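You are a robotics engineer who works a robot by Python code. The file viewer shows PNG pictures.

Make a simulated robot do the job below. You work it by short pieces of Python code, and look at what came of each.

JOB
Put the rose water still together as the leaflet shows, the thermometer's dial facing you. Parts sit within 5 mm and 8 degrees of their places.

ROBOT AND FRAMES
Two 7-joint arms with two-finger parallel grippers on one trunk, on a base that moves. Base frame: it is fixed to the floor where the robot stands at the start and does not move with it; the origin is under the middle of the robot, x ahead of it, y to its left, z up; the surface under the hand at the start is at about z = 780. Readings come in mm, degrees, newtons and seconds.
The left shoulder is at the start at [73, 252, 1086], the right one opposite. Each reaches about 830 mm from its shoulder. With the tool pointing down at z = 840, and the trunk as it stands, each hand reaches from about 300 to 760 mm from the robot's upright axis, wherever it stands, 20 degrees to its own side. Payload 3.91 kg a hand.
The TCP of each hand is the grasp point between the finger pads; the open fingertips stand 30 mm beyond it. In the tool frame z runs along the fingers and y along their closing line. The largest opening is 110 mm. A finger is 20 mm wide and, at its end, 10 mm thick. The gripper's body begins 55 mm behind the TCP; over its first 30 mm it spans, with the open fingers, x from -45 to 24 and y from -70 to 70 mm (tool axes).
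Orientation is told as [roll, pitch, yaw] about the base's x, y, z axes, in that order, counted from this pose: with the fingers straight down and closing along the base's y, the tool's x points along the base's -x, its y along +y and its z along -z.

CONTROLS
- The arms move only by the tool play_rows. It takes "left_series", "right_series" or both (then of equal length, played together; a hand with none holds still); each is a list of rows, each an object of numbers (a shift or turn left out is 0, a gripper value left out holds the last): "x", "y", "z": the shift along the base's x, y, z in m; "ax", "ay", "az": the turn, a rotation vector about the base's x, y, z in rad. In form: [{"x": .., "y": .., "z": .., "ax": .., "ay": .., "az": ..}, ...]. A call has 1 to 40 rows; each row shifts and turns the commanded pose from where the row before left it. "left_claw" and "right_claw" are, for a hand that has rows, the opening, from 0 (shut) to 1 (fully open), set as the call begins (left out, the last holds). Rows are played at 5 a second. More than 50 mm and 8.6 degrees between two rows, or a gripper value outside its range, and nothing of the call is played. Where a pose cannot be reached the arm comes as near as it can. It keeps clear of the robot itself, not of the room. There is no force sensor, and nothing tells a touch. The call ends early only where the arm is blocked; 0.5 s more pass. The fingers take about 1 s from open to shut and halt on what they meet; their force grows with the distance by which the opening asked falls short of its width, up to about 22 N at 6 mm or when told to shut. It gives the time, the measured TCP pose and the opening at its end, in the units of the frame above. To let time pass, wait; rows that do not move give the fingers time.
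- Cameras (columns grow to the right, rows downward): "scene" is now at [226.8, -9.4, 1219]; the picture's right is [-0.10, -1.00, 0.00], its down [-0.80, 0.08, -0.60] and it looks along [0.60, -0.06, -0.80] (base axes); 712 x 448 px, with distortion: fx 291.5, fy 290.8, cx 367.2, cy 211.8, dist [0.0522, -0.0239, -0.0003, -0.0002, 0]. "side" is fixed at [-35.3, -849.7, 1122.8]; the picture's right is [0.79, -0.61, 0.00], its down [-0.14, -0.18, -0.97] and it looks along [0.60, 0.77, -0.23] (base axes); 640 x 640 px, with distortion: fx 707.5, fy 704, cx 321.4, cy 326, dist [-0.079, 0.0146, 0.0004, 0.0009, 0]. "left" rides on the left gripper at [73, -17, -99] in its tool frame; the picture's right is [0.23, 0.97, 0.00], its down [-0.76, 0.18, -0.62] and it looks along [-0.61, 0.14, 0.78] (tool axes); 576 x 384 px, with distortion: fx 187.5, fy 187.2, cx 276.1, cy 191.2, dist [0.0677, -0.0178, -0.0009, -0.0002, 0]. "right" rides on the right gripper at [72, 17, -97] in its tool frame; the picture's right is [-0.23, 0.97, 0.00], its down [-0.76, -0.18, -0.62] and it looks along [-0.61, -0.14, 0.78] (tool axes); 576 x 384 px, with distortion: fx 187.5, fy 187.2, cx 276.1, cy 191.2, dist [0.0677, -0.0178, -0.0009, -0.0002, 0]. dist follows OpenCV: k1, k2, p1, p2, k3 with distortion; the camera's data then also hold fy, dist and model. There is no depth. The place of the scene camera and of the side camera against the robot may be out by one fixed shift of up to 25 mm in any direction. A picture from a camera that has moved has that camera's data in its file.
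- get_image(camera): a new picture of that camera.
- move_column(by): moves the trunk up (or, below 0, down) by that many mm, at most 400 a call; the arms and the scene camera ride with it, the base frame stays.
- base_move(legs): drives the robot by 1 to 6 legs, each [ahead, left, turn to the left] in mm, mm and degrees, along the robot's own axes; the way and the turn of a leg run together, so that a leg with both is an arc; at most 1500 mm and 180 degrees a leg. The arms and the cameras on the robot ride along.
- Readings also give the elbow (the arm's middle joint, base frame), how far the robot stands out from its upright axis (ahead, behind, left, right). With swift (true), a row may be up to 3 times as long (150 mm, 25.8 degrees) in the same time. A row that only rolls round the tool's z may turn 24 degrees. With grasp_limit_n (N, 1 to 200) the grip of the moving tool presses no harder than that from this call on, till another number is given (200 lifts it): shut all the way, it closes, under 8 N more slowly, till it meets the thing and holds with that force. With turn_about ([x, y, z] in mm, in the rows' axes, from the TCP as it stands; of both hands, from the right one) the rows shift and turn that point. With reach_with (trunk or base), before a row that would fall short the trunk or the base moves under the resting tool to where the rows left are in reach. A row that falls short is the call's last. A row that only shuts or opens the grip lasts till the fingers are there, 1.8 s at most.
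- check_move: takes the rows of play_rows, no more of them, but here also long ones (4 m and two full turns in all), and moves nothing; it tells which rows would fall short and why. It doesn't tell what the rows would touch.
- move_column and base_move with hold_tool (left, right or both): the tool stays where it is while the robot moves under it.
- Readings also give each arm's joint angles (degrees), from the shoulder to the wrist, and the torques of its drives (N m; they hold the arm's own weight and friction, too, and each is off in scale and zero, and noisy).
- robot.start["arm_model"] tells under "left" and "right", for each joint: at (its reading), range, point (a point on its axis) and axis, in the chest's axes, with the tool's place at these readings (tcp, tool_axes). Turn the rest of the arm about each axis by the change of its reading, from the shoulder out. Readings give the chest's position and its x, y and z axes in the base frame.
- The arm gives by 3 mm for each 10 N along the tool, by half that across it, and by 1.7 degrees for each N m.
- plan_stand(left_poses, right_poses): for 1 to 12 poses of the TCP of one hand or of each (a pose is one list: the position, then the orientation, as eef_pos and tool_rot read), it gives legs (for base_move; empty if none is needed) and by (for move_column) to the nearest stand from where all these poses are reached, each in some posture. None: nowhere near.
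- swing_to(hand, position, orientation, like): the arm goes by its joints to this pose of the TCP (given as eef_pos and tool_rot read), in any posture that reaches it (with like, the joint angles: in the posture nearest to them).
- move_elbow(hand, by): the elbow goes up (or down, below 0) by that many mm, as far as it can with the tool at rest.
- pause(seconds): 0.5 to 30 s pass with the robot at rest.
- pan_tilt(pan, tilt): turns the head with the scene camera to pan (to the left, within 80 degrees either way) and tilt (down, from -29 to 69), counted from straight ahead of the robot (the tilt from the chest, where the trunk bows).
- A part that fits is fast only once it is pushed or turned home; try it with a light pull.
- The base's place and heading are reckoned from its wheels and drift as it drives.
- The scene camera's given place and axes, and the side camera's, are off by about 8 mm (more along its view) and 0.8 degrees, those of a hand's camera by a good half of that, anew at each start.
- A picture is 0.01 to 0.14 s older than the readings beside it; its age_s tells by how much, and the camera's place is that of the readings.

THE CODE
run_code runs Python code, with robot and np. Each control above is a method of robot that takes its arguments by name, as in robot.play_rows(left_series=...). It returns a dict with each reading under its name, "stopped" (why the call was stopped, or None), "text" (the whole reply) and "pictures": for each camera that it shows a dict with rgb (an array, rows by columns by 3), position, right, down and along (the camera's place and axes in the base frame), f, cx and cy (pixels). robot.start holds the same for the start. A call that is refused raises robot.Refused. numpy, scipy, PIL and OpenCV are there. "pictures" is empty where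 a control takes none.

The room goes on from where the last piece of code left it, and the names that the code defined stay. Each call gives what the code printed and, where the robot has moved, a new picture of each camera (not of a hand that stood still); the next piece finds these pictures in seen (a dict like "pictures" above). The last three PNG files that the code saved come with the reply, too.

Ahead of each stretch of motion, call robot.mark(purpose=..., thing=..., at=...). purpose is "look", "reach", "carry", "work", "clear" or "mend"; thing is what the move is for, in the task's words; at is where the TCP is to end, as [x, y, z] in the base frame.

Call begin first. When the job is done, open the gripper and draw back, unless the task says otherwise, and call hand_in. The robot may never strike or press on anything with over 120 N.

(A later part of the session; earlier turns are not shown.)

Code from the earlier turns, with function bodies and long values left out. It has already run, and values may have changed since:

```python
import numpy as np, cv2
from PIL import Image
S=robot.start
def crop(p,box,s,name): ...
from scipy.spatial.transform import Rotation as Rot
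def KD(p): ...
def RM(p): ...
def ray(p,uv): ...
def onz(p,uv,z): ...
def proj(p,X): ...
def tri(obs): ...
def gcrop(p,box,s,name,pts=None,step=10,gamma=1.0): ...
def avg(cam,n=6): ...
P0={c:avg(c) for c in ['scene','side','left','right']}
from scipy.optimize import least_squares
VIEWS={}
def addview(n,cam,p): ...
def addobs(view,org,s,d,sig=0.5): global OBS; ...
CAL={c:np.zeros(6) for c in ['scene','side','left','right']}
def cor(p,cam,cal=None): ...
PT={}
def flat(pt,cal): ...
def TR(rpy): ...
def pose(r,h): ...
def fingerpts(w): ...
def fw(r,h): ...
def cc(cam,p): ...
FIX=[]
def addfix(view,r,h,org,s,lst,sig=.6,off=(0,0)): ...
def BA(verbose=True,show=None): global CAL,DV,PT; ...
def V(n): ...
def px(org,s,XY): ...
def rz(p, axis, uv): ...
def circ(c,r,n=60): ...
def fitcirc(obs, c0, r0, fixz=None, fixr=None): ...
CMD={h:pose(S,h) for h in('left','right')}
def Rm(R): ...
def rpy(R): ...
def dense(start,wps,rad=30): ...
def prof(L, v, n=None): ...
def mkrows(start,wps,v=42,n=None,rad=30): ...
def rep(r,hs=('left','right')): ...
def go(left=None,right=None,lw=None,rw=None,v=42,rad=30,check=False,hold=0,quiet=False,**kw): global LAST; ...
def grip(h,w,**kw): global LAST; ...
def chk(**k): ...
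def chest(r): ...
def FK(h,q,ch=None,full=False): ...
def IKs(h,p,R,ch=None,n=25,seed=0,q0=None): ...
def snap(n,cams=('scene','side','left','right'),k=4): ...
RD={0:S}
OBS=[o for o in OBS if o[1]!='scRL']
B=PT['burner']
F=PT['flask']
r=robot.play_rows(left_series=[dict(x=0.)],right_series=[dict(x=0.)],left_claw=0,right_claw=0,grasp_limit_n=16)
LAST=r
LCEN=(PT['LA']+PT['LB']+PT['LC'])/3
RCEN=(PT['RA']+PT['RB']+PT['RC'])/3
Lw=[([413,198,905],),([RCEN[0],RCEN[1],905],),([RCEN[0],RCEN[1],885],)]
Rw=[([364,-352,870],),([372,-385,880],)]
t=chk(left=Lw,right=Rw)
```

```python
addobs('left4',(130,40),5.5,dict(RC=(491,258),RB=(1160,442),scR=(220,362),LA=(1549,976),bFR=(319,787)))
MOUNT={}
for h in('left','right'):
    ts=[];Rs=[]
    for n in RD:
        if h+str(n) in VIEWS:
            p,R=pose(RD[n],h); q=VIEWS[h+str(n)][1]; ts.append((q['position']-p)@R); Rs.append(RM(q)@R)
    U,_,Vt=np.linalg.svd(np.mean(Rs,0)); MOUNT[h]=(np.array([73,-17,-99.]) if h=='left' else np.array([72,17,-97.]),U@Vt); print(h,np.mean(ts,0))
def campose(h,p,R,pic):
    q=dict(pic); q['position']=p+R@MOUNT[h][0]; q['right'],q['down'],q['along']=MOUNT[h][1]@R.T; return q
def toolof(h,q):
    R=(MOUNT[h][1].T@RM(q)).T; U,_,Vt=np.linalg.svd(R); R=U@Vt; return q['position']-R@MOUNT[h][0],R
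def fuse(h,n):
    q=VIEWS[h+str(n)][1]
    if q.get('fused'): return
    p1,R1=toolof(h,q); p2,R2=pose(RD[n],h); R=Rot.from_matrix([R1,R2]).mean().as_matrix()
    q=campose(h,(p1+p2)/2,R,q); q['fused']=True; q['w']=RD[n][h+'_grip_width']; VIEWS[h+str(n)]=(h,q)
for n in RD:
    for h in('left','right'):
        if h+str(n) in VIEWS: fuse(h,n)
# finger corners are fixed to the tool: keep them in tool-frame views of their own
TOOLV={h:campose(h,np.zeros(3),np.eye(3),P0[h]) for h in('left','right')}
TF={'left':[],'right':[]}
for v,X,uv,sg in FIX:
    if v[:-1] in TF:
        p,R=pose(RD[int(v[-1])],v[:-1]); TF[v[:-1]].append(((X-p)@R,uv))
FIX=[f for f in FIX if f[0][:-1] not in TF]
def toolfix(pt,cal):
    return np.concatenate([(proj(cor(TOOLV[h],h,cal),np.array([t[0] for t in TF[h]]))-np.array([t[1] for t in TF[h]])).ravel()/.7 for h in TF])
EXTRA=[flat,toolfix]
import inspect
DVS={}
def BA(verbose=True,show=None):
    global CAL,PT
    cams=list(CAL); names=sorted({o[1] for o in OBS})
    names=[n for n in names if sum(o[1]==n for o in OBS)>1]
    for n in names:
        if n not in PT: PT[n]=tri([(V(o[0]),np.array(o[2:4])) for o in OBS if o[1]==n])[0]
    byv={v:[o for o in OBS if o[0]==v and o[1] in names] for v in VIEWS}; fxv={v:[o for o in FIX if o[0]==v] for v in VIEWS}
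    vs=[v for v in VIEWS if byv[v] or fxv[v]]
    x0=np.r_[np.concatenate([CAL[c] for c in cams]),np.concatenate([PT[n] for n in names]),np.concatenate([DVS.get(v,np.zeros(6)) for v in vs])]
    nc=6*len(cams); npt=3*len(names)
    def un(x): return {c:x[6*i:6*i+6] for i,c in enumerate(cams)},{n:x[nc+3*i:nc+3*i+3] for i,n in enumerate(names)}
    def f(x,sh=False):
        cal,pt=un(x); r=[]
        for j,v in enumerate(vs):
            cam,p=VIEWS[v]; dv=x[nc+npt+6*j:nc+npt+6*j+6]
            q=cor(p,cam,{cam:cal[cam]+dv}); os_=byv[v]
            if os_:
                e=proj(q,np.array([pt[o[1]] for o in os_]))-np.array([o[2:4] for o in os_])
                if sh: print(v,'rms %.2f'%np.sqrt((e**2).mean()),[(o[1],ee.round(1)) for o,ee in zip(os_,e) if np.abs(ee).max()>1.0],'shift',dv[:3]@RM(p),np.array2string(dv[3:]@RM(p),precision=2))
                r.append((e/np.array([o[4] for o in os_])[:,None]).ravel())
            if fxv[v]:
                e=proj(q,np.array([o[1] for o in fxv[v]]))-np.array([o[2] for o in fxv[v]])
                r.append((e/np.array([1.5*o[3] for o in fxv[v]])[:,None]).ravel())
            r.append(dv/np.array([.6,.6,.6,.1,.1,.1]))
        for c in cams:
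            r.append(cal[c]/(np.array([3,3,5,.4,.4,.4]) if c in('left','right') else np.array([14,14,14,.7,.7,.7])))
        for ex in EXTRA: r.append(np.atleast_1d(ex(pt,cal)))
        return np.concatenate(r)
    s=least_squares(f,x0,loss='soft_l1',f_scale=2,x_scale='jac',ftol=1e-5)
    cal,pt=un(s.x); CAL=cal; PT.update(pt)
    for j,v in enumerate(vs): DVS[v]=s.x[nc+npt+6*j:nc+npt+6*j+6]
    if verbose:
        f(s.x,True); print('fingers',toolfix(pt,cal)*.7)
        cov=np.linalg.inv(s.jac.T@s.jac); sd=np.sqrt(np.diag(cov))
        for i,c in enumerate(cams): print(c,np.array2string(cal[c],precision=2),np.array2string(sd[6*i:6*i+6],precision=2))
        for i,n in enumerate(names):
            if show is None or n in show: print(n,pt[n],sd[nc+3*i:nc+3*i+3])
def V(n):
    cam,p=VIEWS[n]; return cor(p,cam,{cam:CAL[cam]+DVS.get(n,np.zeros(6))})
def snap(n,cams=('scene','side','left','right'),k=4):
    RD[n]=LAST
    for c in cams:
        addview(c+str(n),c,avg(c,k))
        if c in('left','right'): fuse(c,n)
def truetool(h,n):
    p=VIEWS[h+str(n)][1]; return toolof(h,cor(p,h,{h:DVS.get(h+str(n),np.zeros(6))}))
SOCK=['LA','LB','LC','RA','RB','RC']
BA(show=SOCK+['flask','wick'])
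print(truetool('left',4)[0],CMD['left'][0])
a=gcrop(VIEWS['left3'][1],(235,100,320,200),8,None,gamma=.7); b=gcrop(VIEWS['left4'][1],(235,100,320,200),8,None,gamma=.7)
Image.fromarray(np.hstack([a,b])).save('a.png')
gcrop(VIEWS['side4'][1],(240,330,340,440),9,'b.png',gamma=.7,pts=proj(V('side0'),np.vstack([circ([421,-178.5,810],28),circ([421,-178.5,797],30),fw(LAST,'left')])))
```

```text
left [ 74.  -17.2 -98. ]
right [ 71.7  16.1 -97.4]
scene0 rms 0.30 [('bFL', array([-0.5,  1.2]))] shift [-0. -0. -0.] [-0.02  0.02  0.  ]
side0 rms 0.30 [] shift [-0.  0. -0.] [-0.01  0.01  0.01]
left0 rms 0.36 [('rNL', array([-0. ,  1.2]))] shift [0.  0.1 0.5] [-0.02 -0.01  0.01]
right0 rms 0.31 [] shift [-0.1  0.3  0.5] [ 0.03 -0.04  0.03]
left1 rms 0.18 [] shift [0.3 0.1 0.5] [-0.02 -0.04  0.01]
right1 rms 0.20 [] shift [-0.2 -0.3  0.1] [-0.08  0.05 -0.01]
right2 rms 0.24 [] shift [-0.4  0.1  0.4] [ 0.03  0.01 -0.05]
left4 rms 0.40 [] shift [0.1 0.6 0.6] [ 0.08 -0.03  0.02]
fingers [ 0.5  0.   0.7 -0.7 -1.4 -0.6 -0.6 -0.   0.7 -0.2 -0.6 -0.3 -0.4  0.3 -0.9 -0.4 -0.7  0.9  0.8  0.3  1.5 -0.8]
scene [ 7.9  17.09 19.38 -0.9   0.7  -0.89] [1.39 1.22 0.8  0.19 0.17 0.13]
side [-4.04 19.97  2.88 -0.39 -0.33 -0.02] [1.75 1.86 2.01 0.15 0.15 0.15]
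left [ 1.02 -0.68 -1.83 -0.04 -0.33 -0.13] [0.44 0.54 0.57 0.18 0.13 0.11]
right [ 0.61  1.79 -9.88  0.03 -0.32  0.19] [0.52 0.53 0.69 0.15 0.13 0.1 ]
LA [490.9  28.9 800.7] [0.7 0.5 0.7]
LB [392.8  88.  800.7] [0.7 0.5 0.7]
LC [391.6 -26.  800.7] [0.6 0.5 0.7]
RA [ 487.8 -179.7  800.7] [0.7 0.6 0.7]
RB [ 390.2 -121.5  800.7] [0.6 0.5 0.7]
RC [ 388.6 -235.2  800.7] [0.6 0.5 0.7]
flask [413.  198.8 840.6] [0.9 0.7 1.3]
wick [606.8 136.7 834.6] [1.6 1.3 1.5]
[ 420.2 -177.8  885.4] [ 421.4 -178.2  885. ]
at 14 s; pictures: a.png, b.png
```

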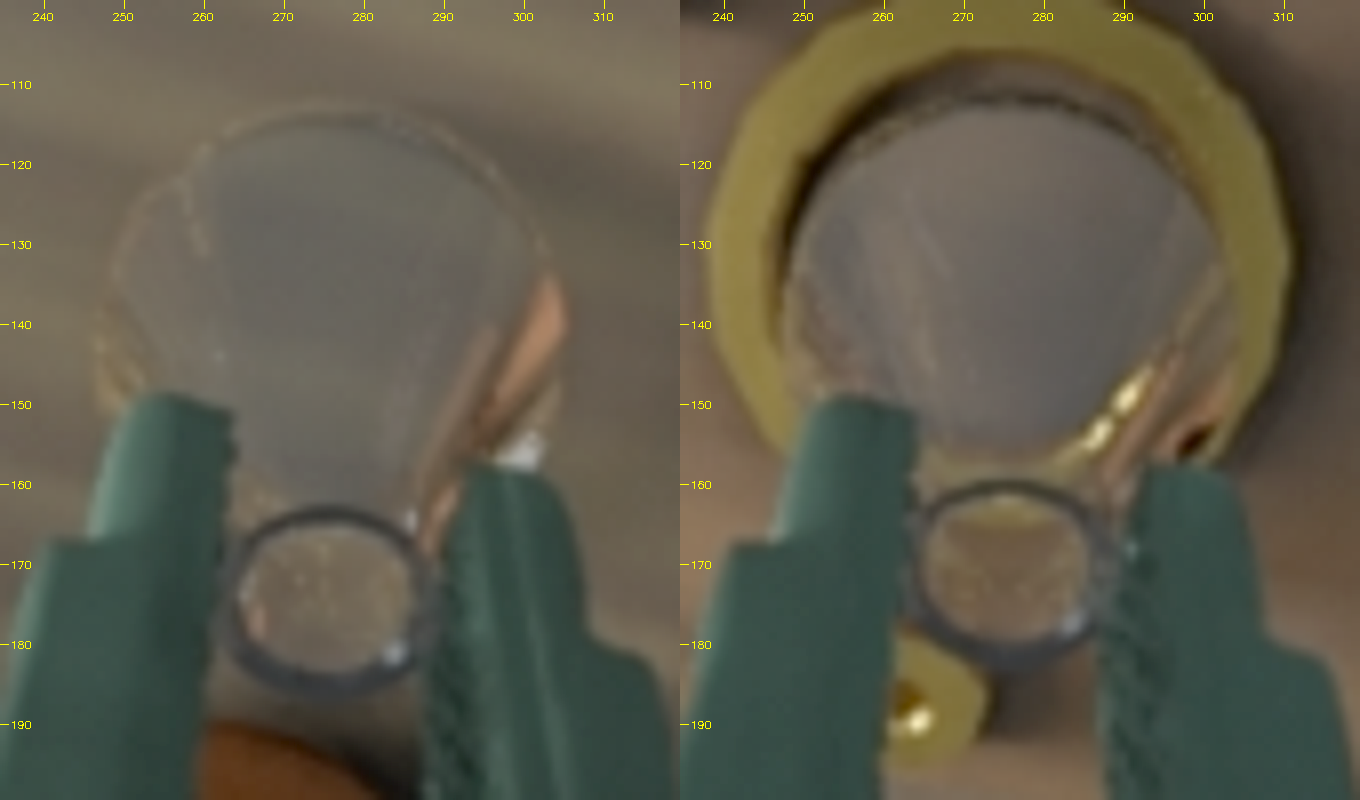

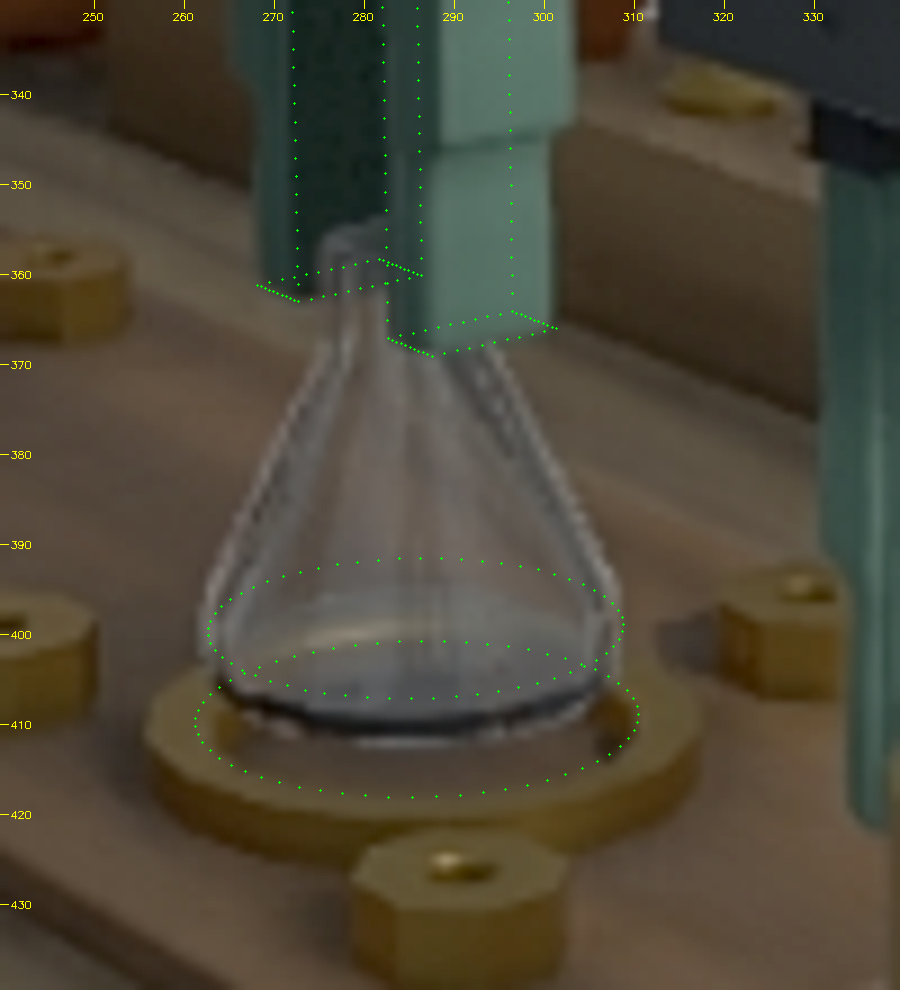

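```python
def cen():
    global LCEN,RCEN
    LCEN=(PT['LA']+PT['LB']+PT['LC'])/3; RCEN=(PT['RA']+PT['RB']+PT['RC'])/3
cen()
print('lip',onz(V('left4'),(275.3,171.4),864.5),'before',onz(V('left3'),(275.1,174.5),840.6),RCEN)
print('ring',fitcirc([(V('left4'),px((130,40),5.5,[(800,362),(700,400),(645,490),(650,570),(900,390),(955,455),(968,520)]))],[422,-178,796],30,fixz=796))
print('base',fitcirc([(V('left4'),px((235,100),8,[(326,90),(220,118),(140,195),(108,270),(440,128),(520,205)]))],[422,-178,806],28,fixz=807))
robot.mark(purpose='carry',thing='glass flask',at=[422,-178.8,868])
go(left=[(CMD['left'][0]+[1.8,-.7,-5],[0,0,0],2),(CMD['left'][0]+[1.8,-.7,-17.5],)],v=7)
snap(5,('left','side'))
a=gcrop(VIEWS['left5'][1],(220,90,330,200),8,None,gamma=.7); b=gcrop(VIEWS['side5'][1],(240,330,340,440),8,None,gamma=.7,pts=proj(V('side0'),np.vstack([circ([422,-178.8,848.5],11)])))
Image.fromarray(np.hstack([a,b])).save('a.png')
```

```text
lip [ 420.8 -177.9  864.5] before [411.7 199.3 840.6] [ 422.2 -178.8  800.7]
ring (array([ 422.4, -177.3,  796. ,   30.8]), np.float64(0.11920859873700218))
base (array([ 420.9, -178.4,  807. ,   27.1]), np.float64(0.25717666946959056))
left pos [ 422.5 -178.1  872.2] rot [0.  0.  0.1] w 21.1 | err [-0.7  0.8  4.7] [0.  0.  0.1] | q [ 97. -18. -90.  63.  74. -88.  82.]
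at 15 s; pictures: scene, left, side, a.png
```

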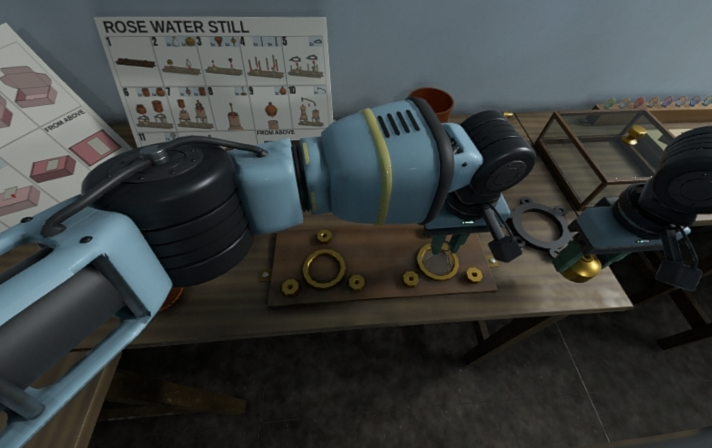

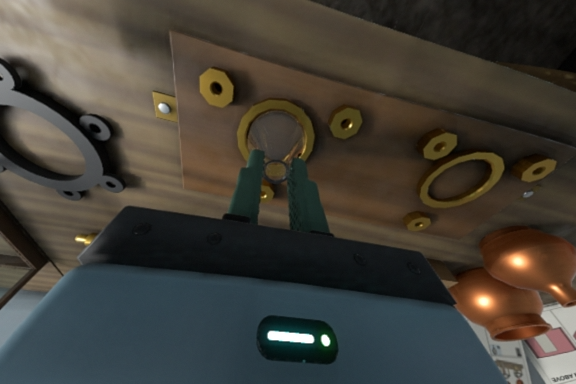

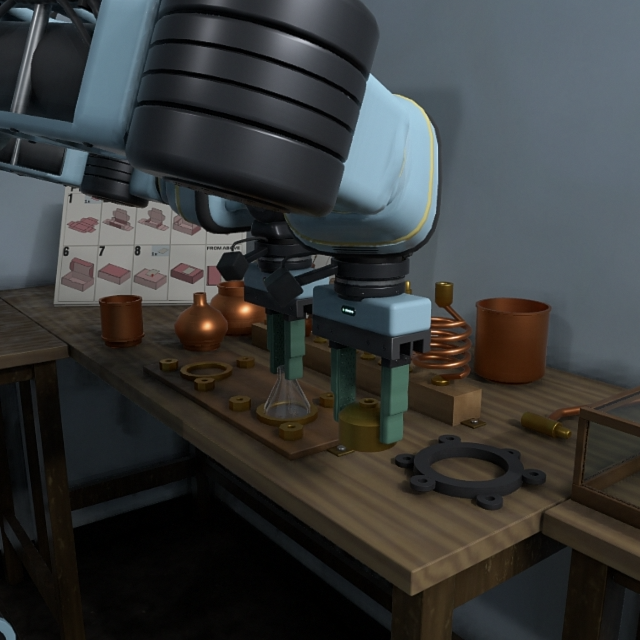

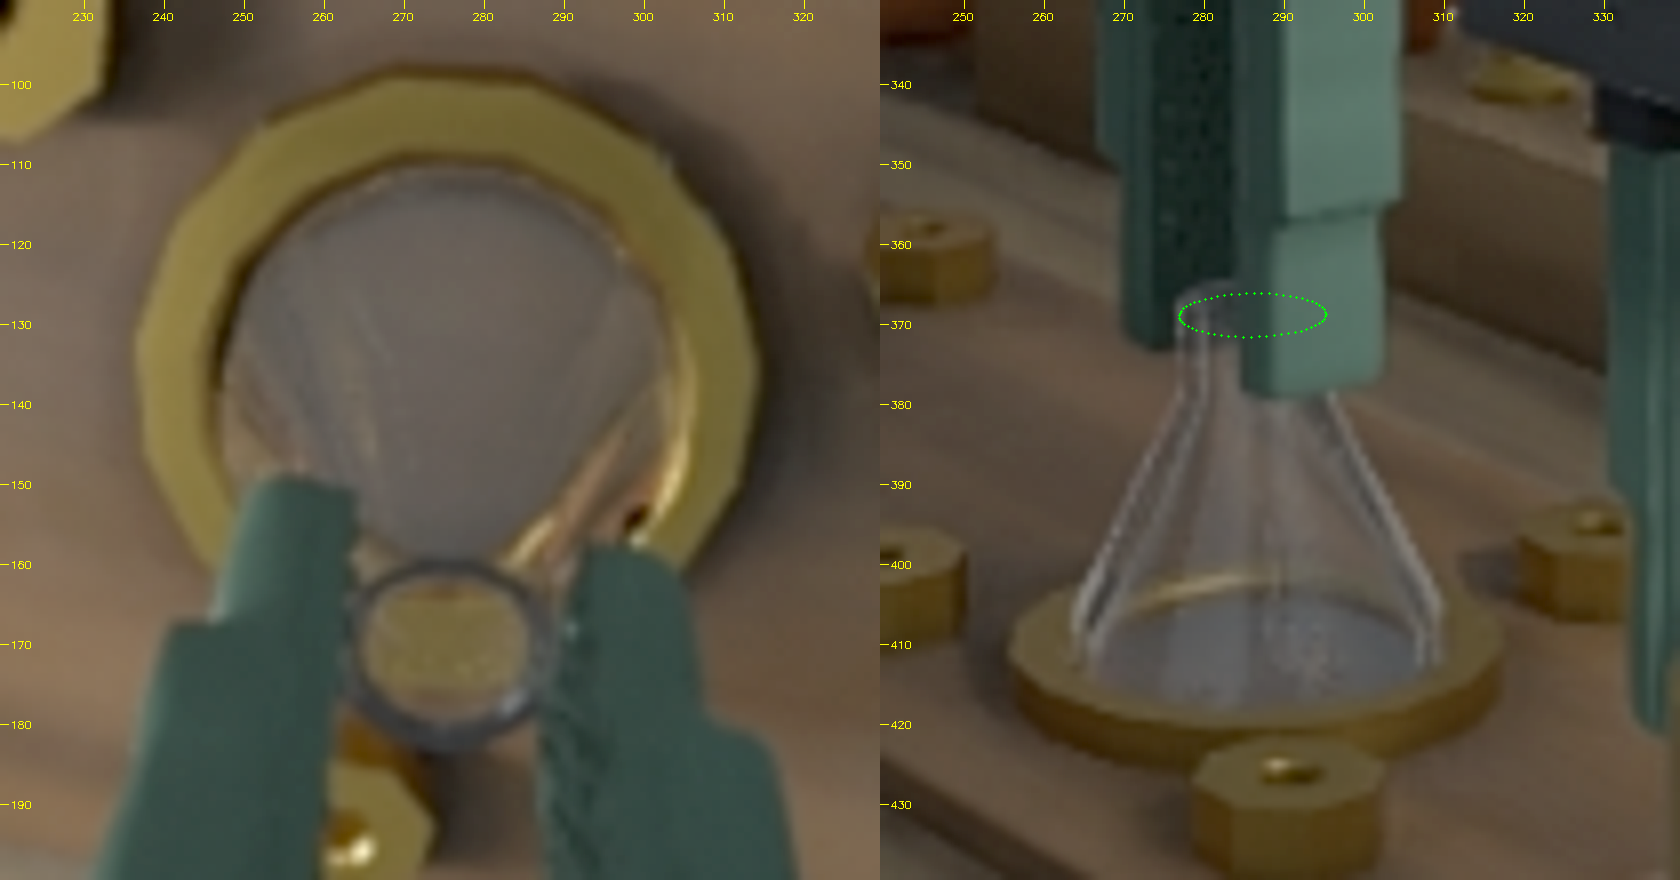

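```python
print(RD[4]['left_joint torques'],RD[5]['left_joint torques'])
print(RD[5]['text'])
print(robot.check_move(left_series=[dict(z=-0.003)])['text'])
addobs('left5',(220,90),8,dict())
print(truetool('left',5)[0])
print(fitcirc([(V('left5'),px((220,90),8,[(444,558),(345,660),(445,752),(552,660),(375,585),(520,585)]))],[422,-178,850],11,fixz=850))
print(rz(V('side0'),[422,-178.5],px((240,330),8,[(1175-880,298),(1180-880,400),(1072-880,615),(1443-880,600)])))
```

```text
[16.75, 0.04, 5.67, 4.57, -0.11, 0.1, -0.03] [11.98, -0.31, 3.08, 3.43, -0.06, 0.31, -0.12]
time_s: 15.0
left_eef_pos: [422.5, -178.1, 872.2]
left_tool_rot: [0.0, 0.0, 0.1]
left_grip_width: 21.1
left_joint angles: [96.7, -18.2, -89.9, 63.0, 73.5, -87.7, 81.5]
left_joint torques: [11.98, -0.31, 3.08, 3.43, -0.06, 0.31, -0.12]
left_elbow: [351.9, 120.4, 1085.0]
right_eef_pos: [370.4, -384.4, 880.2]
right_tool_rot: [-0.2, 0.1, 0.0]
right_grip_width: 55.8
right_joint angles: [80.8, 79.1, -73.6, 122.9, 76.6, -80.4, 44.1]
right_joint torques: [11.82, 3.83, 9.59, 1.01, -0.04, 0.07, 0.07]
right_elbow: [135.1, -572.4, 1130.6]
left joints allow a turn about the tool's z of: [0.0, -70.0]
trunk travel left (down, up): [-430.0, 84.0]
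robot x, y, heading: [-0.9, 1.8, 0.0]
stands out: [467.0, 280.0, 322.0, 643.0]
chest position: [35.6, 0.1, 1179.1]
chest axes: [[0.9185, 0.0, -0.3953], [-0.0001, 1.0, -0.0003], [0.3953, 0.0003, 0.9185]]
head pan, tilt: [-5.6, 53.0]
every row is in reach
[ 422.2 -178.5  871.4]
(array([ 423.4, -178.2,  850. ,   10.4]), np.float64(0.5150850229073528))
[[ 11.5 851.4]
 [ 11.  835.2]
 [ 28.  801.2]
 [-28.5 802.6]]
at 15 s; pictures: scene, side
```

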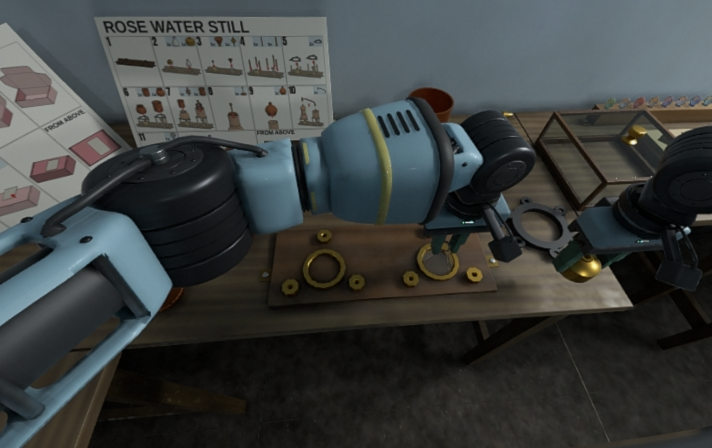

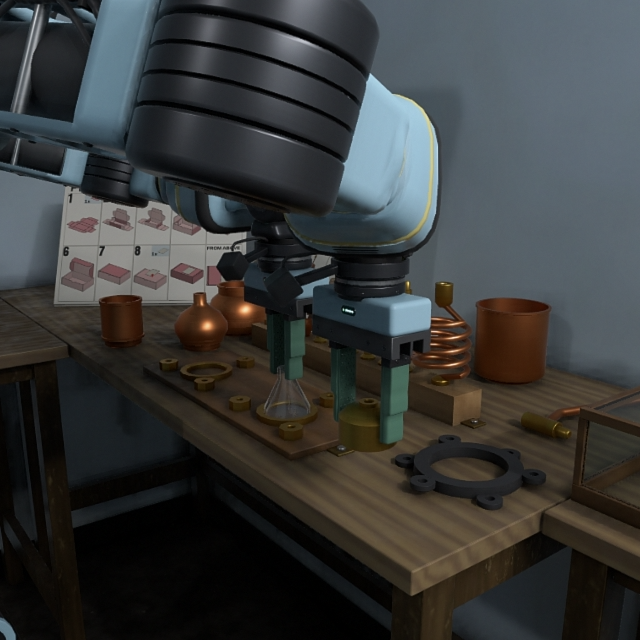

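```python
def unwarp(n,axis,r=45,z0=775,z1=865,s=8,view=None,gamma=.7):
    # picture resampled on the upright plane through an axis, facing the camera
    p=view or V(n); d=np.array(axis[:2])-p['position'][:2]; d/=np.linalg.norm(d); e=np.array([d[1],-d[0],0])
    u=np.arange(-r,r,1/s); z=np.arange(z1,z0,-1/s); U,Z=np.meshgrid(u,z)
    X=np.r_[axis[:2],0]+U[...,None]*e+Z[...,None]*np.array([0,0,1.])
    uv=proj(p,X.reshape(-1,3)).reshape(U.shape+(2,)).astype(np.float32)
    im=cv2.remap(VIEWS[n][1]['rgb'],uv[...,0],uv[...,1],cv2.INTER_CUBIC); im=np.ascontiguousarray((255*(im/255.)**gamma).astype(np.uint8))
    for zz in range(int(np.ceil(z0/10))*10,int(z1),10):
        Y=int((z1-zz)*s); cv2.line(im,(0,Y),(14,Y),(255,255,0),1); cv2.putText(im,str(zz),(16,Y+4),0,.4,(255,255,0),1)
        for uu in range(-int(r//10)*10,int(r),10): cv2.circle(im,(int((uu+r)*s),Y),1,(0,255,0) if uu else (255,0,0),-1)
    return im
def sv(name,*ims,ax=1):
    m=max(i.shape[1-ax] for i in ims); o=[]
    for i in ims:
        pad=[(0,0)]*3; pad[1-ax]=(0,m-i.shape[1-ax]); o.append(np.pad(i,pad))
    Image.fromarray(np.concatenate(o,ax)).save(name)
sv('a.png',unwarp('side0',PT['flask'],40,765,865,7),unwarp('side4',[420.5,-178.2],40,785,885,7,view=V('side0')),unwarp('side5',[422.3,-178.5],40,773,873,7,view=V('side0')))
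print(PT['bNL'],PT['bNR'],PT['flask'])
print(rz(V('side0'),PT['bNR'],px((130,330),6,[(963,742),(963,779)])),rz(V('side0'),PT['bFR'],px((130,330),6,[(1587,558),(1587,597)])))
```

```text
[367.3 124.9 787.9] [ 362.5 -271.8  787.9] [413.  198.8 840.6]
[[  1.  787.7]
 [  1.1 780.5]] [[ -0.4 787.7]
 [ -0.6 779.4]]
at 15 s; pictures: a.png
```

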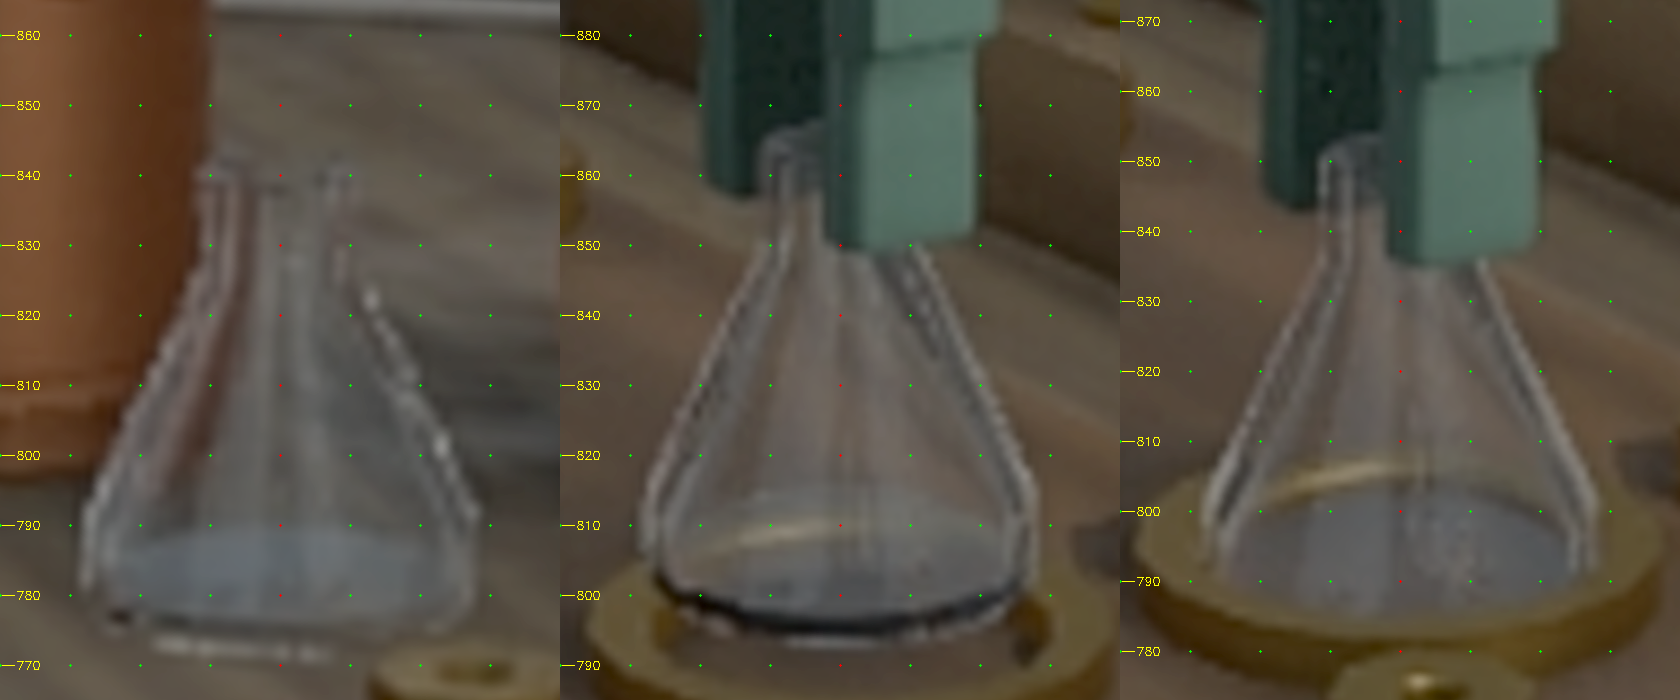

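```python
sc,sd,lf,rt,rt1=V('scene0'),V('side0'),V('left0'),V('right0'),V('right1')
fun=fitcirc([(sc,px((230,50),5,[(342,540),(370,505),(410,494),(450,502),(466,530),(440,568),(390,579),(355,567)])),(lf,px((0,0),5,[(1030,925),(1060,897),(1110,902),(1133,938),(1090,970),(1050,958)])),(sd,px((90,265),7,[(1393,392),(1578,388),(1485,372)]))],[605,45,840],19); print('funnel',fun)
th=tri([(sc,px((230,50),5,(245,541))),(lf,px((0,0),5,(1203,962))),(rt,px((190,0),5,(1476,688))),(sd,px((90,265),7,(1361,352)))]); print('thermo',th)
sv('a.png',unwarp('side0',PT['wick'],25,805,865,10),unwarp('side0',th[0],30,805,865,10),unwarp('side0',fun[0],30,805,865,10))
print(PT['wick'],PT['rNL'])
```

```text
funnel (array([603.7,  39.2, 840.3,  21.1]), np.float64(0.37680496659131535))
thermo (array([605.9,  91.9, 840.4]), [array([ 0.4, -0.4]), array([ 0.4, -0.1]), array([ 0.1, -0.2]), array([ 0.1, -0.1])])
[606.8 136.7 834.6] [581.9 156.4 816.6]
at 15 s; pictures: a.png
```

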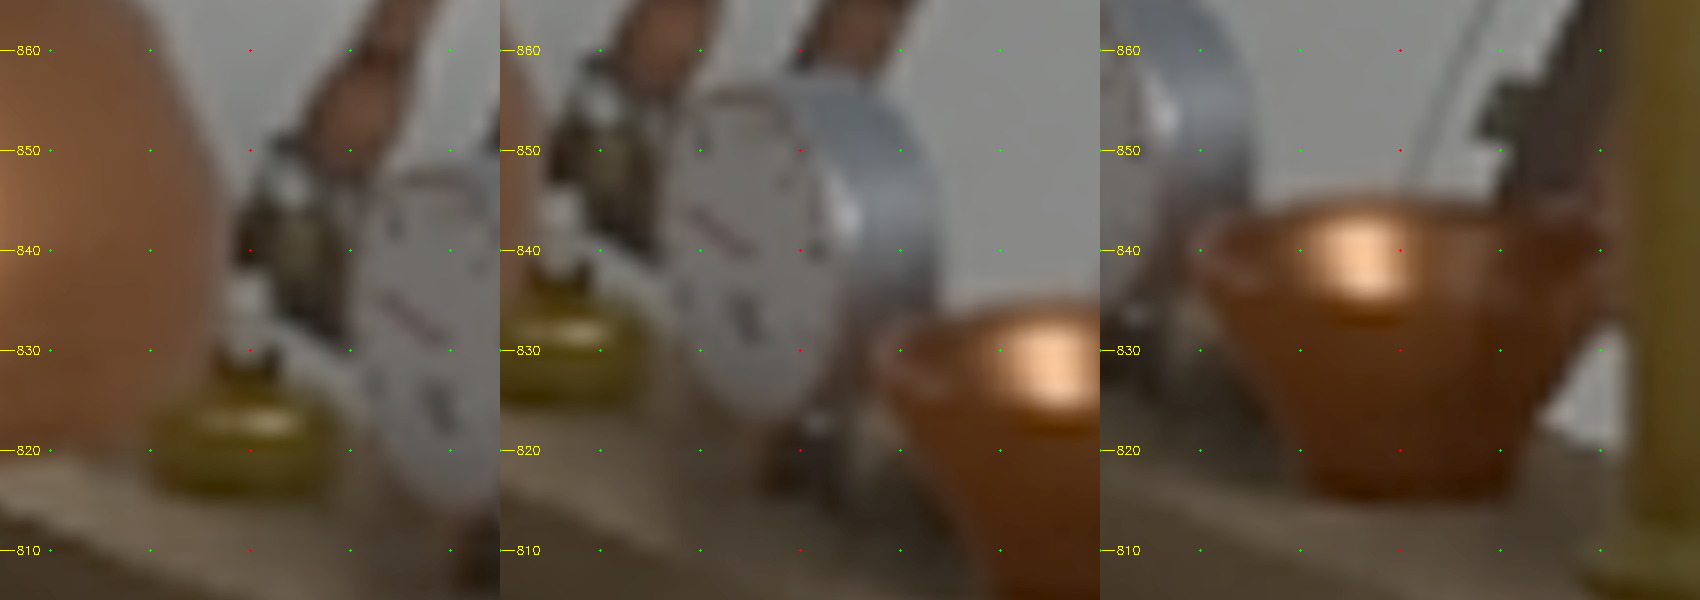

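```python
robot.mark(purpose='clear',thing='glass flask',at=[422,-178,925])
go(left=[(CMD['left'][0]+[0,0,3],)],lw=34,hold=1,quiet=True)
Wk=PT['wick']
Lw=[([422,-178,925],[0,0,0],20),([590,125,930],[0,0,-45]),([Wk[0],Wk[1],885],[0,0,-50])]
Rw=[([380,-360,920],None,30),([LCEN[0],LCEN[1]-10,920],None,30),([LCEN[0],LCEN[1],848],[0,0,0])]
t=chk(left=Lw,right=Rw); print(t)
if 'every row' in t:
    robot.mark(purpose='carry',thing='burner',at=[float(LCEN[0]),float(LCEN[1]),829])
    go(left=Lw,right=Rw,v=38)
    snap(6)
    gcrop(VIEWS['right6'][1],(130,60,430,230),5.5,'a.png',gamma=.7,pts=np.vstack([proj(V('right6'),np.array(list(PT.values()))),proj(V('right6'),circ(np.r_[LCEN[:2],796],30.8))]))
    gcrop(VIEWS['left6'][1],(130,40,430,230),5.5,'b.png',gamma=.7,pts=np.vstack([proj(V('left6'),np.array(list(PT.values()))),proj(V('left6'),circ(np.r_[Wk[:2],823],9.5))]))
```

```text
14 rows: every row is in reach
left pos [607.  137.1 886.4] rot [  0.1  -0.3 -49.9] w 33.9 | err [0.2 0.4 1.4] [-0.2 -0.3  0.1] | q [102.  20. -87.  66.  80. -85.  -4.]
right pos [424.   32.1 848.4] rot [ 0.3 -0.1  0. ] w 55.8 | err [-1.1  1.8  0.4] [ 0.3 -0.1  0. ] | q [ 89.   8. -85.  93.  66. -92.  83.]
at 19 s; pictures: scene, right, left, side, a.png, b.png
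```

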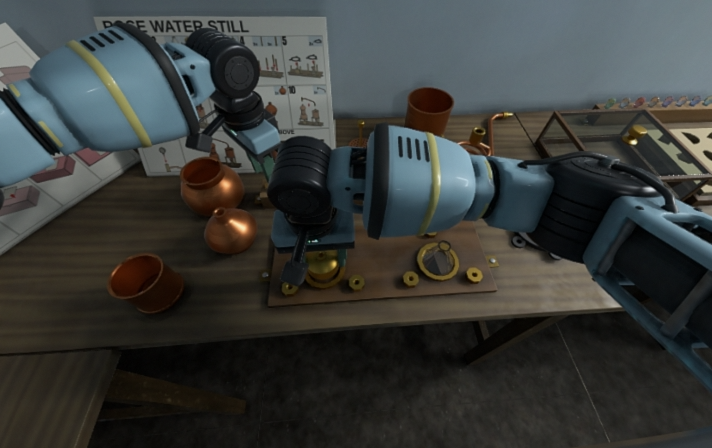

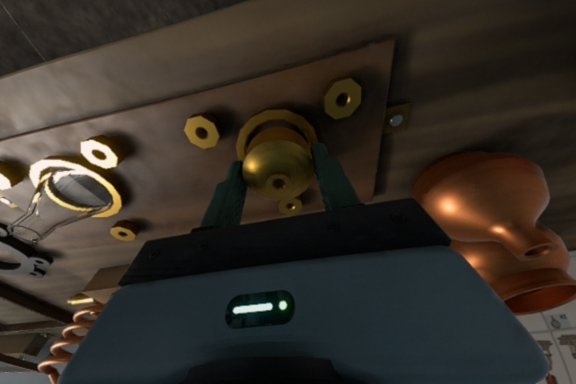

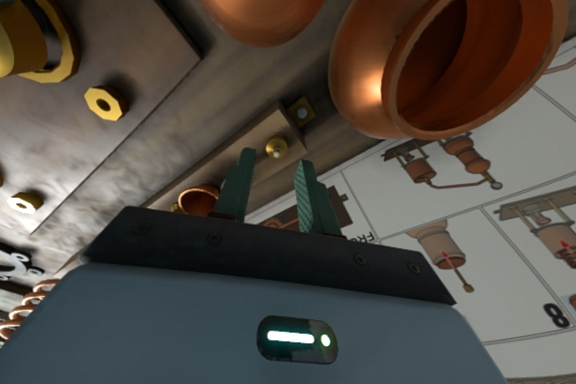

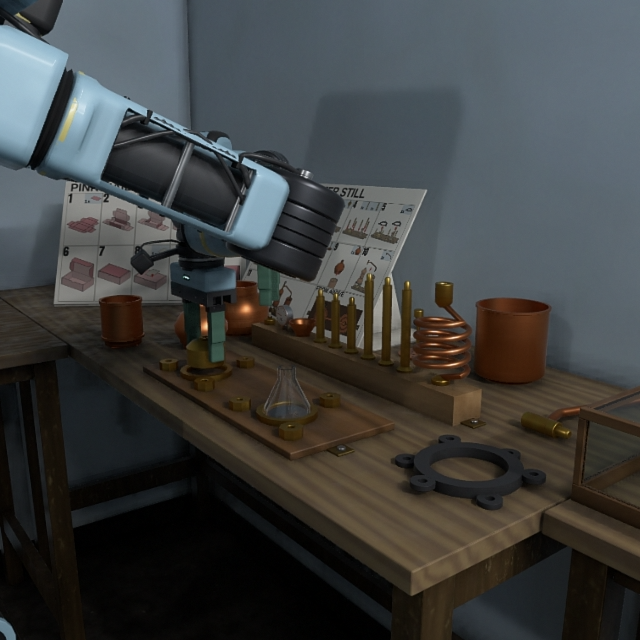

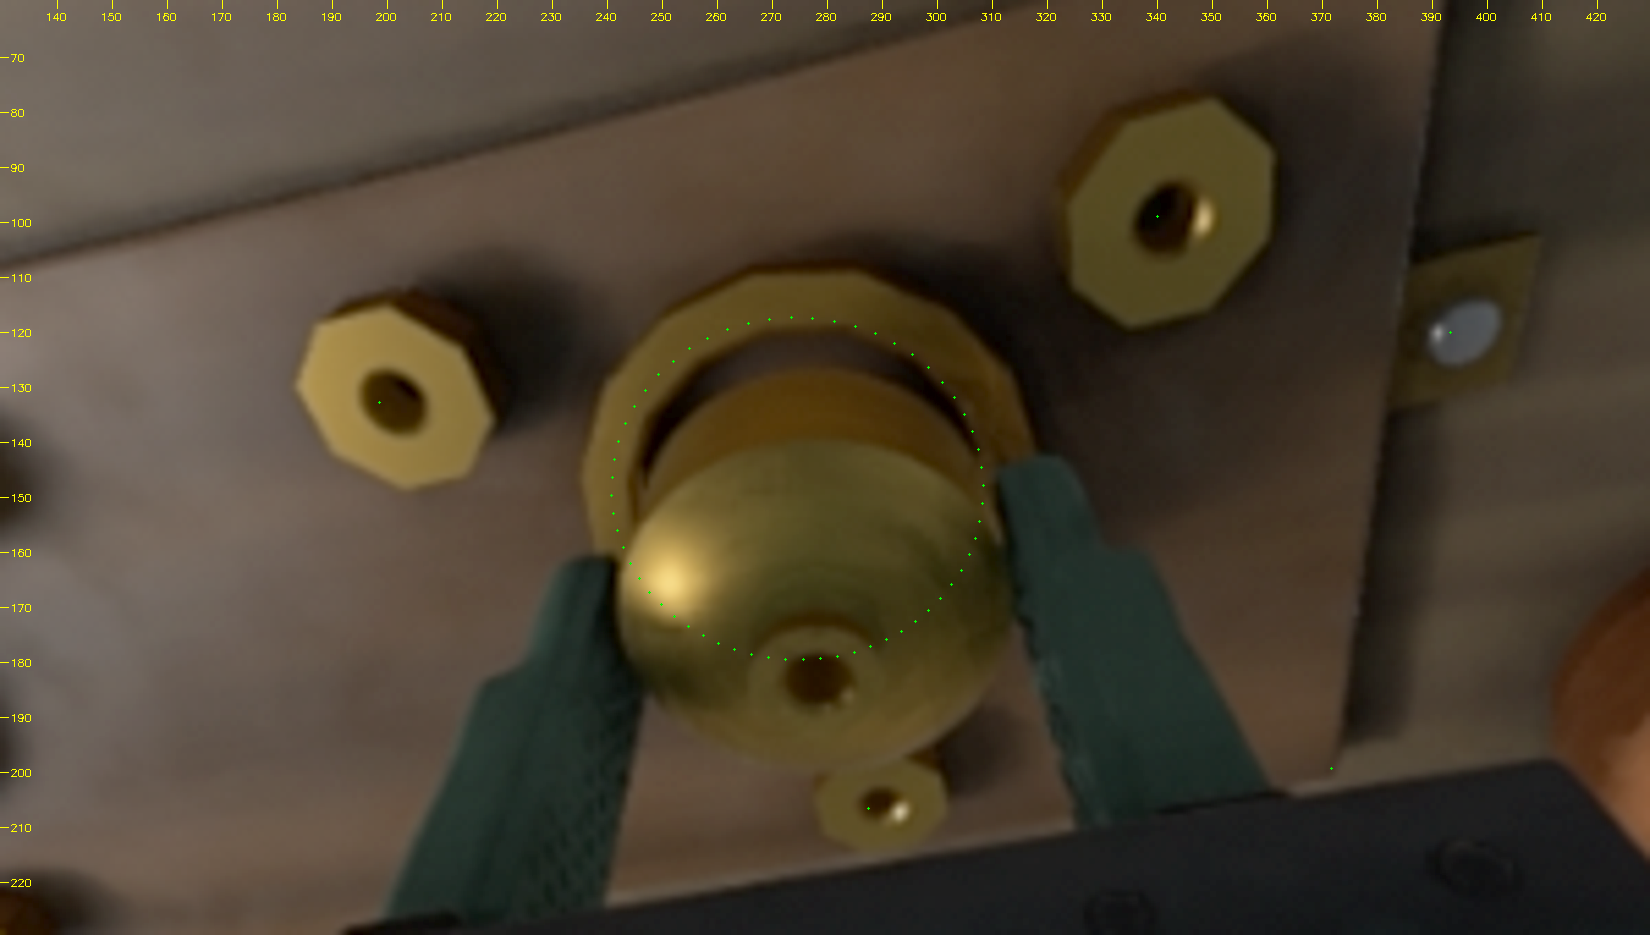

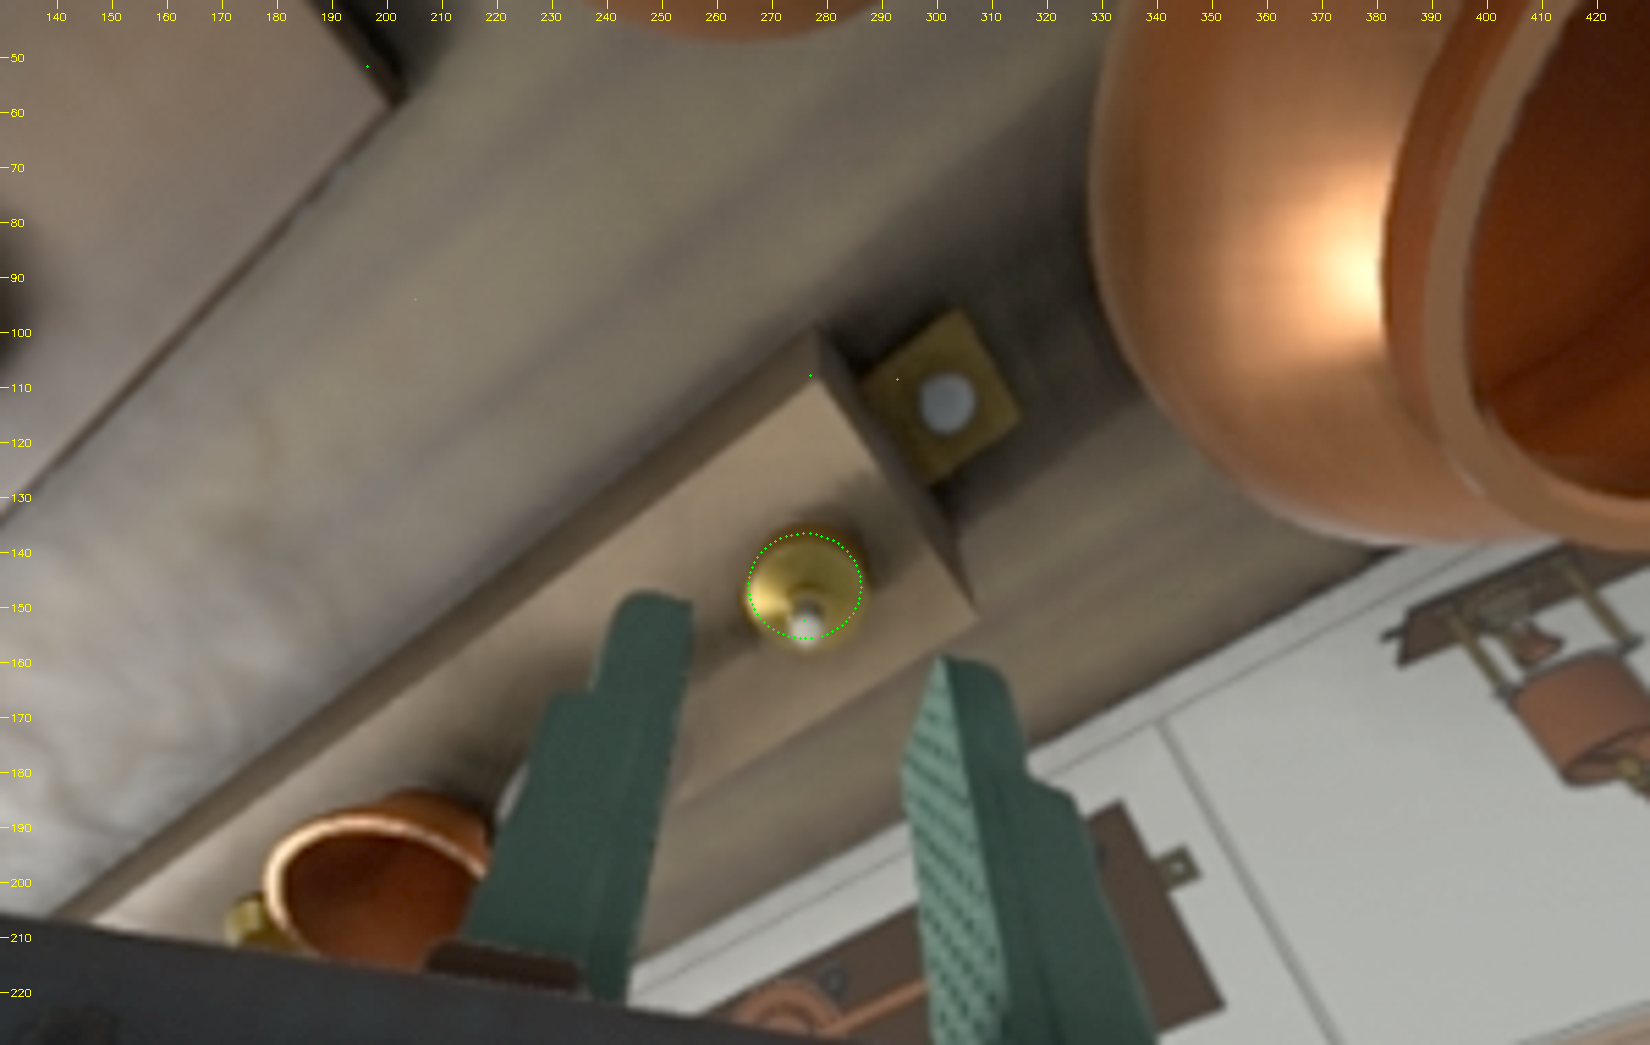

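```python
from scipy.ndimage import map_coordinates,gaussian_filter
from scipy.optimize import minimize
def rect(n,c,r=20,s=8,view=None):
    p=view or V(n); g=np.arange(-r,r,1/s); U,W=np.meshgrid(g,g)   # picture up = +x, picture left = +y
    X=np.stack([c[0]-W,c[1]-U,np.full_like(U,c[2])],-1)
    uv=proj(p,X.reshape(-1,3)).reshape(U.shape+(2,)).astype(np.float32)
    return cv2.remap(VIEWS[n][1]['rgb'],uv[...,0],uv[...,1],cv2.INTER_CUBIC)
def findc(n,c,r0,dr=.8,rng=3,ang=(0,360),view=None,oct=False):
    s=8; R=r0+rng+4; im=np.sqrt(rect(n,c,R,s,view).astype(np.float32)/255)
    im=gaussian_filter(im,(2,2,0)); gy,gx=np.gradient(im,axis=(0,1))
    t=np.radians(np.linspace(*ang,90,endpoint=False)); ux,uy=-np.sin(t),-np.cos(t)   # angle 0 = +x, 90 = +y
    def sc_(x):
        X=(R-x[1])*s+ux*x[2]*s; Y=(R-x[0])*s+uy*x[2]*s
        g=np.array([map_coordinates(gx[...,k],[Y,X],order=1)*ux+map_coordinates(gy[...,k],[Y,X],order=1)*uy for k in range(3)])
        return -np.sqrt(np.linalg.norm(g,axis=0)).mean()+max(0,abs(x[2]-r0)-dr)
    g=np.arange(-rng,rng+.1,.5); best=min(([a,b,r0] for a in g for b in g),key=sc_)
    x=minimize(sc_,best,method='Nelder-Mead',options=dict(initial_simplex=np.array(best)+np.vstack([np.zeros(3),np.eye(3)*.3]),xatol=.02)).x
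    return np.array([c[0]+x[0],c[1]+x[1],c[2]]),x[2]
def rshow(n,c,R=20,s=8,circs=(),view=None,gamma=.7):
    im=np.ascontiguousarray((255*(rect(n,c,R,s,view)/255.)**gamma).astype(np.uint8))
    cv2.drawMarker(im,(int(R*s),int(R*s)),(255,0,0),0,9,1)
    for cc_,r in circs:
        for X in circ(cc_,r,36): cv2.circle(im,(int(round((R-(X[1]-c[1]))*s)),int(round((R-(X[0]-c[0]))*s))),1,(0,255,0),-1)
    cv2.putText(im,n,(3,12),0,.4,(255,255,255),1); return im
def autos(n,names,r0=4.9,R=14):
    global OBS
    ims=[]
    for k in names:
        c,r=findc(n,PT[k],r0,.4); uv=proj(V(n),c); print(n,k,c-PT[k],'r %.2f'%r)
        OBS=[o for o in OBS if not(o[0]==n and o[1]==k)]+[(n,k,uv[0],uv[1],.35)]
        ims.append(rshow(n,PT[k],R,7,[(c,r)]))
    return ims
ims=autos('right6',['LA','LB','LC','RA','RB'])+autos('left6',['LA','RA'])
ims2=autos('left5',['LA','LB','LC','RB','RC'])+autos('left4',['LB','LC','LA'])
ims3=autos('left4',['RB','RC'])+autos('left1',['LA','LB','LC'])+autos('right2',['RB','RC'])
sv('a.png',*[np.hstack(i) for i in(ims,ims2,ims3)],ax=0)
addobs('right6',(130,60),5.5,dict(scL=(1465,332)))
addobs('left6',(130,40),5.5,dict(rNL=(818,380),wick=(805,629),bFL=(393,105)))
BA(show=SOCK+['wick','rNL']); cen()
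Image.fromarray(VIEWS['left6'][1]['rgb'][110:330,360:576][::-1,::-1]).resize((1080,1100),Image.LANCZOS).save('b.png')
```

```text
right6 LA [0.5 3.6 0. ] r 4.75
right6 LB [1.  2.1 0. ] r 4.65
right6 LC [0.4 2.1 0. ] r 4.55
right6 RA [-0.7  3.9  0. ] r 4.50
right6 RB [0.6 3.4 0. ] r 4.65
left6 LA [1.5 0.7 0. ] r 4.78
left6 RA [ 1.4 -0.7  0. ] r 4.50
left5 LA [ 0.9 -0.3  0. ] r 4.50
left5 LB [ 0.8 -2.   0. ] r 4.66
left5 LC [ 0.7 -0.9  0. ] r 4.94
left5 RB [0.9 0.3 0. ] r 4.91
left5 RC [ 0.3 -0.4  0. ] r 4.50
left4 LB [ 0.8 -2.3  0. ] r 4.50
left4 LC [ 0.2 -1.1  0. ] r 4.84
left4 LA [ 0.6 -0.6  0. ] r 4.59
left4 RB [0.7 0.2 0. ] r 4.83
left4 RC [-0.2 -0.5  0. ] r 4.50
left1 LA [-0.5  0.1  0. ] r 4.50
left1 LB [ 0.1 -0.3  0. ] r 4.50
left1 LC [ 0.1 -0.1  0. ] r 4.78
right2 RB [ 0.3 -0.   0. ] r 4.80
right2 RC [0.7 0.1 0. ] r 5.20
scene0 rms 0.27 [] shift [-0. -0. -0.] [-0.02  0.02  0.  ]
side0 rms 0.31 [] shift [-0.  0. -0.] [-0.01  0.    0.01]
left0 rms 0.39 [] shift [0.4 0.1 0.7] [-0.02 -0.09 -0.03]
right0 rms 0.47 [('bFL', array([-1. ,  2.2]))] shift [-0.1  0.4  0.5] [ 0.04 -0.04  0.  ]
left1 rms 0.21 [] shift [0.7 0.6 0.8] [ 0.01 -0.06  0.02]
right1 rms 0.26 [('bFL', array([-0.3,  1. ]))] shift [-0.3 -0.1  0.1] [-0.06  0.06 -0.04]
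right2 rms 0.22 [] shift [-0.5  0.   0.3] [ 0.05  0.02 -0.03]
left4 rms 0.35 [] shift [0.3 0.5 0.6] [ 0.11 -0.02  0.07]
left5 rms 0.15 [] shift [-0.   0.1 -0.2] [0.01 0.02 0.02]
left6 rms 0.60 [('bFL', array([-0.2, -1.8]))] shift [-0.6  0.3  0.2] [ 0.03  0.07 -0.02]
right6 rms 0.25 [] shift [-0.1 -1.5 -0.1] [-0.12 -0.01  0.  ]
fingers [ 0.5  0.   0.7 -0.7 -1.5 -0.7 -0.7 -0.1  0.7 -0.2 -0.7 -0.4 -0.5  0.2 -0.5 -0.4 -0.4  0.9  1.2  0.3  1.8 -0.7]
scene [ 7.53 17.52 19.5  -0.82  0.72 -0.83] [1.31 1.16 0.79 0.17 0.16 0.12]
side [-4.72 20.84  1.54 -0.36 -0.26 -0.05] [1.63 1.77 1.75 0.15 0.14 0.14]
left [ 0.72 -0.45 -2.01  0.03 -0.21 -0.09] [0.32 0.42 0.51 0.13 0.08 0.08]
right [ 0.44  1.56 -9.97 -0.05 -0.35  0.21] [0.46 0.47 0.56 0.13 0.1  0.08]
LA [491.5  29.6 800.2] [0.5 0.4 0.5]
LB [393.6  88.1 800.2] [0.5 0.4 0.5]
LC [392.  -25.9 800.2] [0.4 0.4 0.5]
RA [ 488.2 -179.8  800.2] [0.5 0.5 0.5]
RB [ 390.8 -121.1  800.2] [0.4 0.4 0.5]
RC [ 388.8 -235.4  800.2] [0.5 0.4 0.5]
rNL [582.7 157.2 815.8] [0.7 0.6 0.8]
wick [607.3 136.3 834.8] [0.8 0.6 0.9]
at 19 s; pictures: a.png, b.png
```

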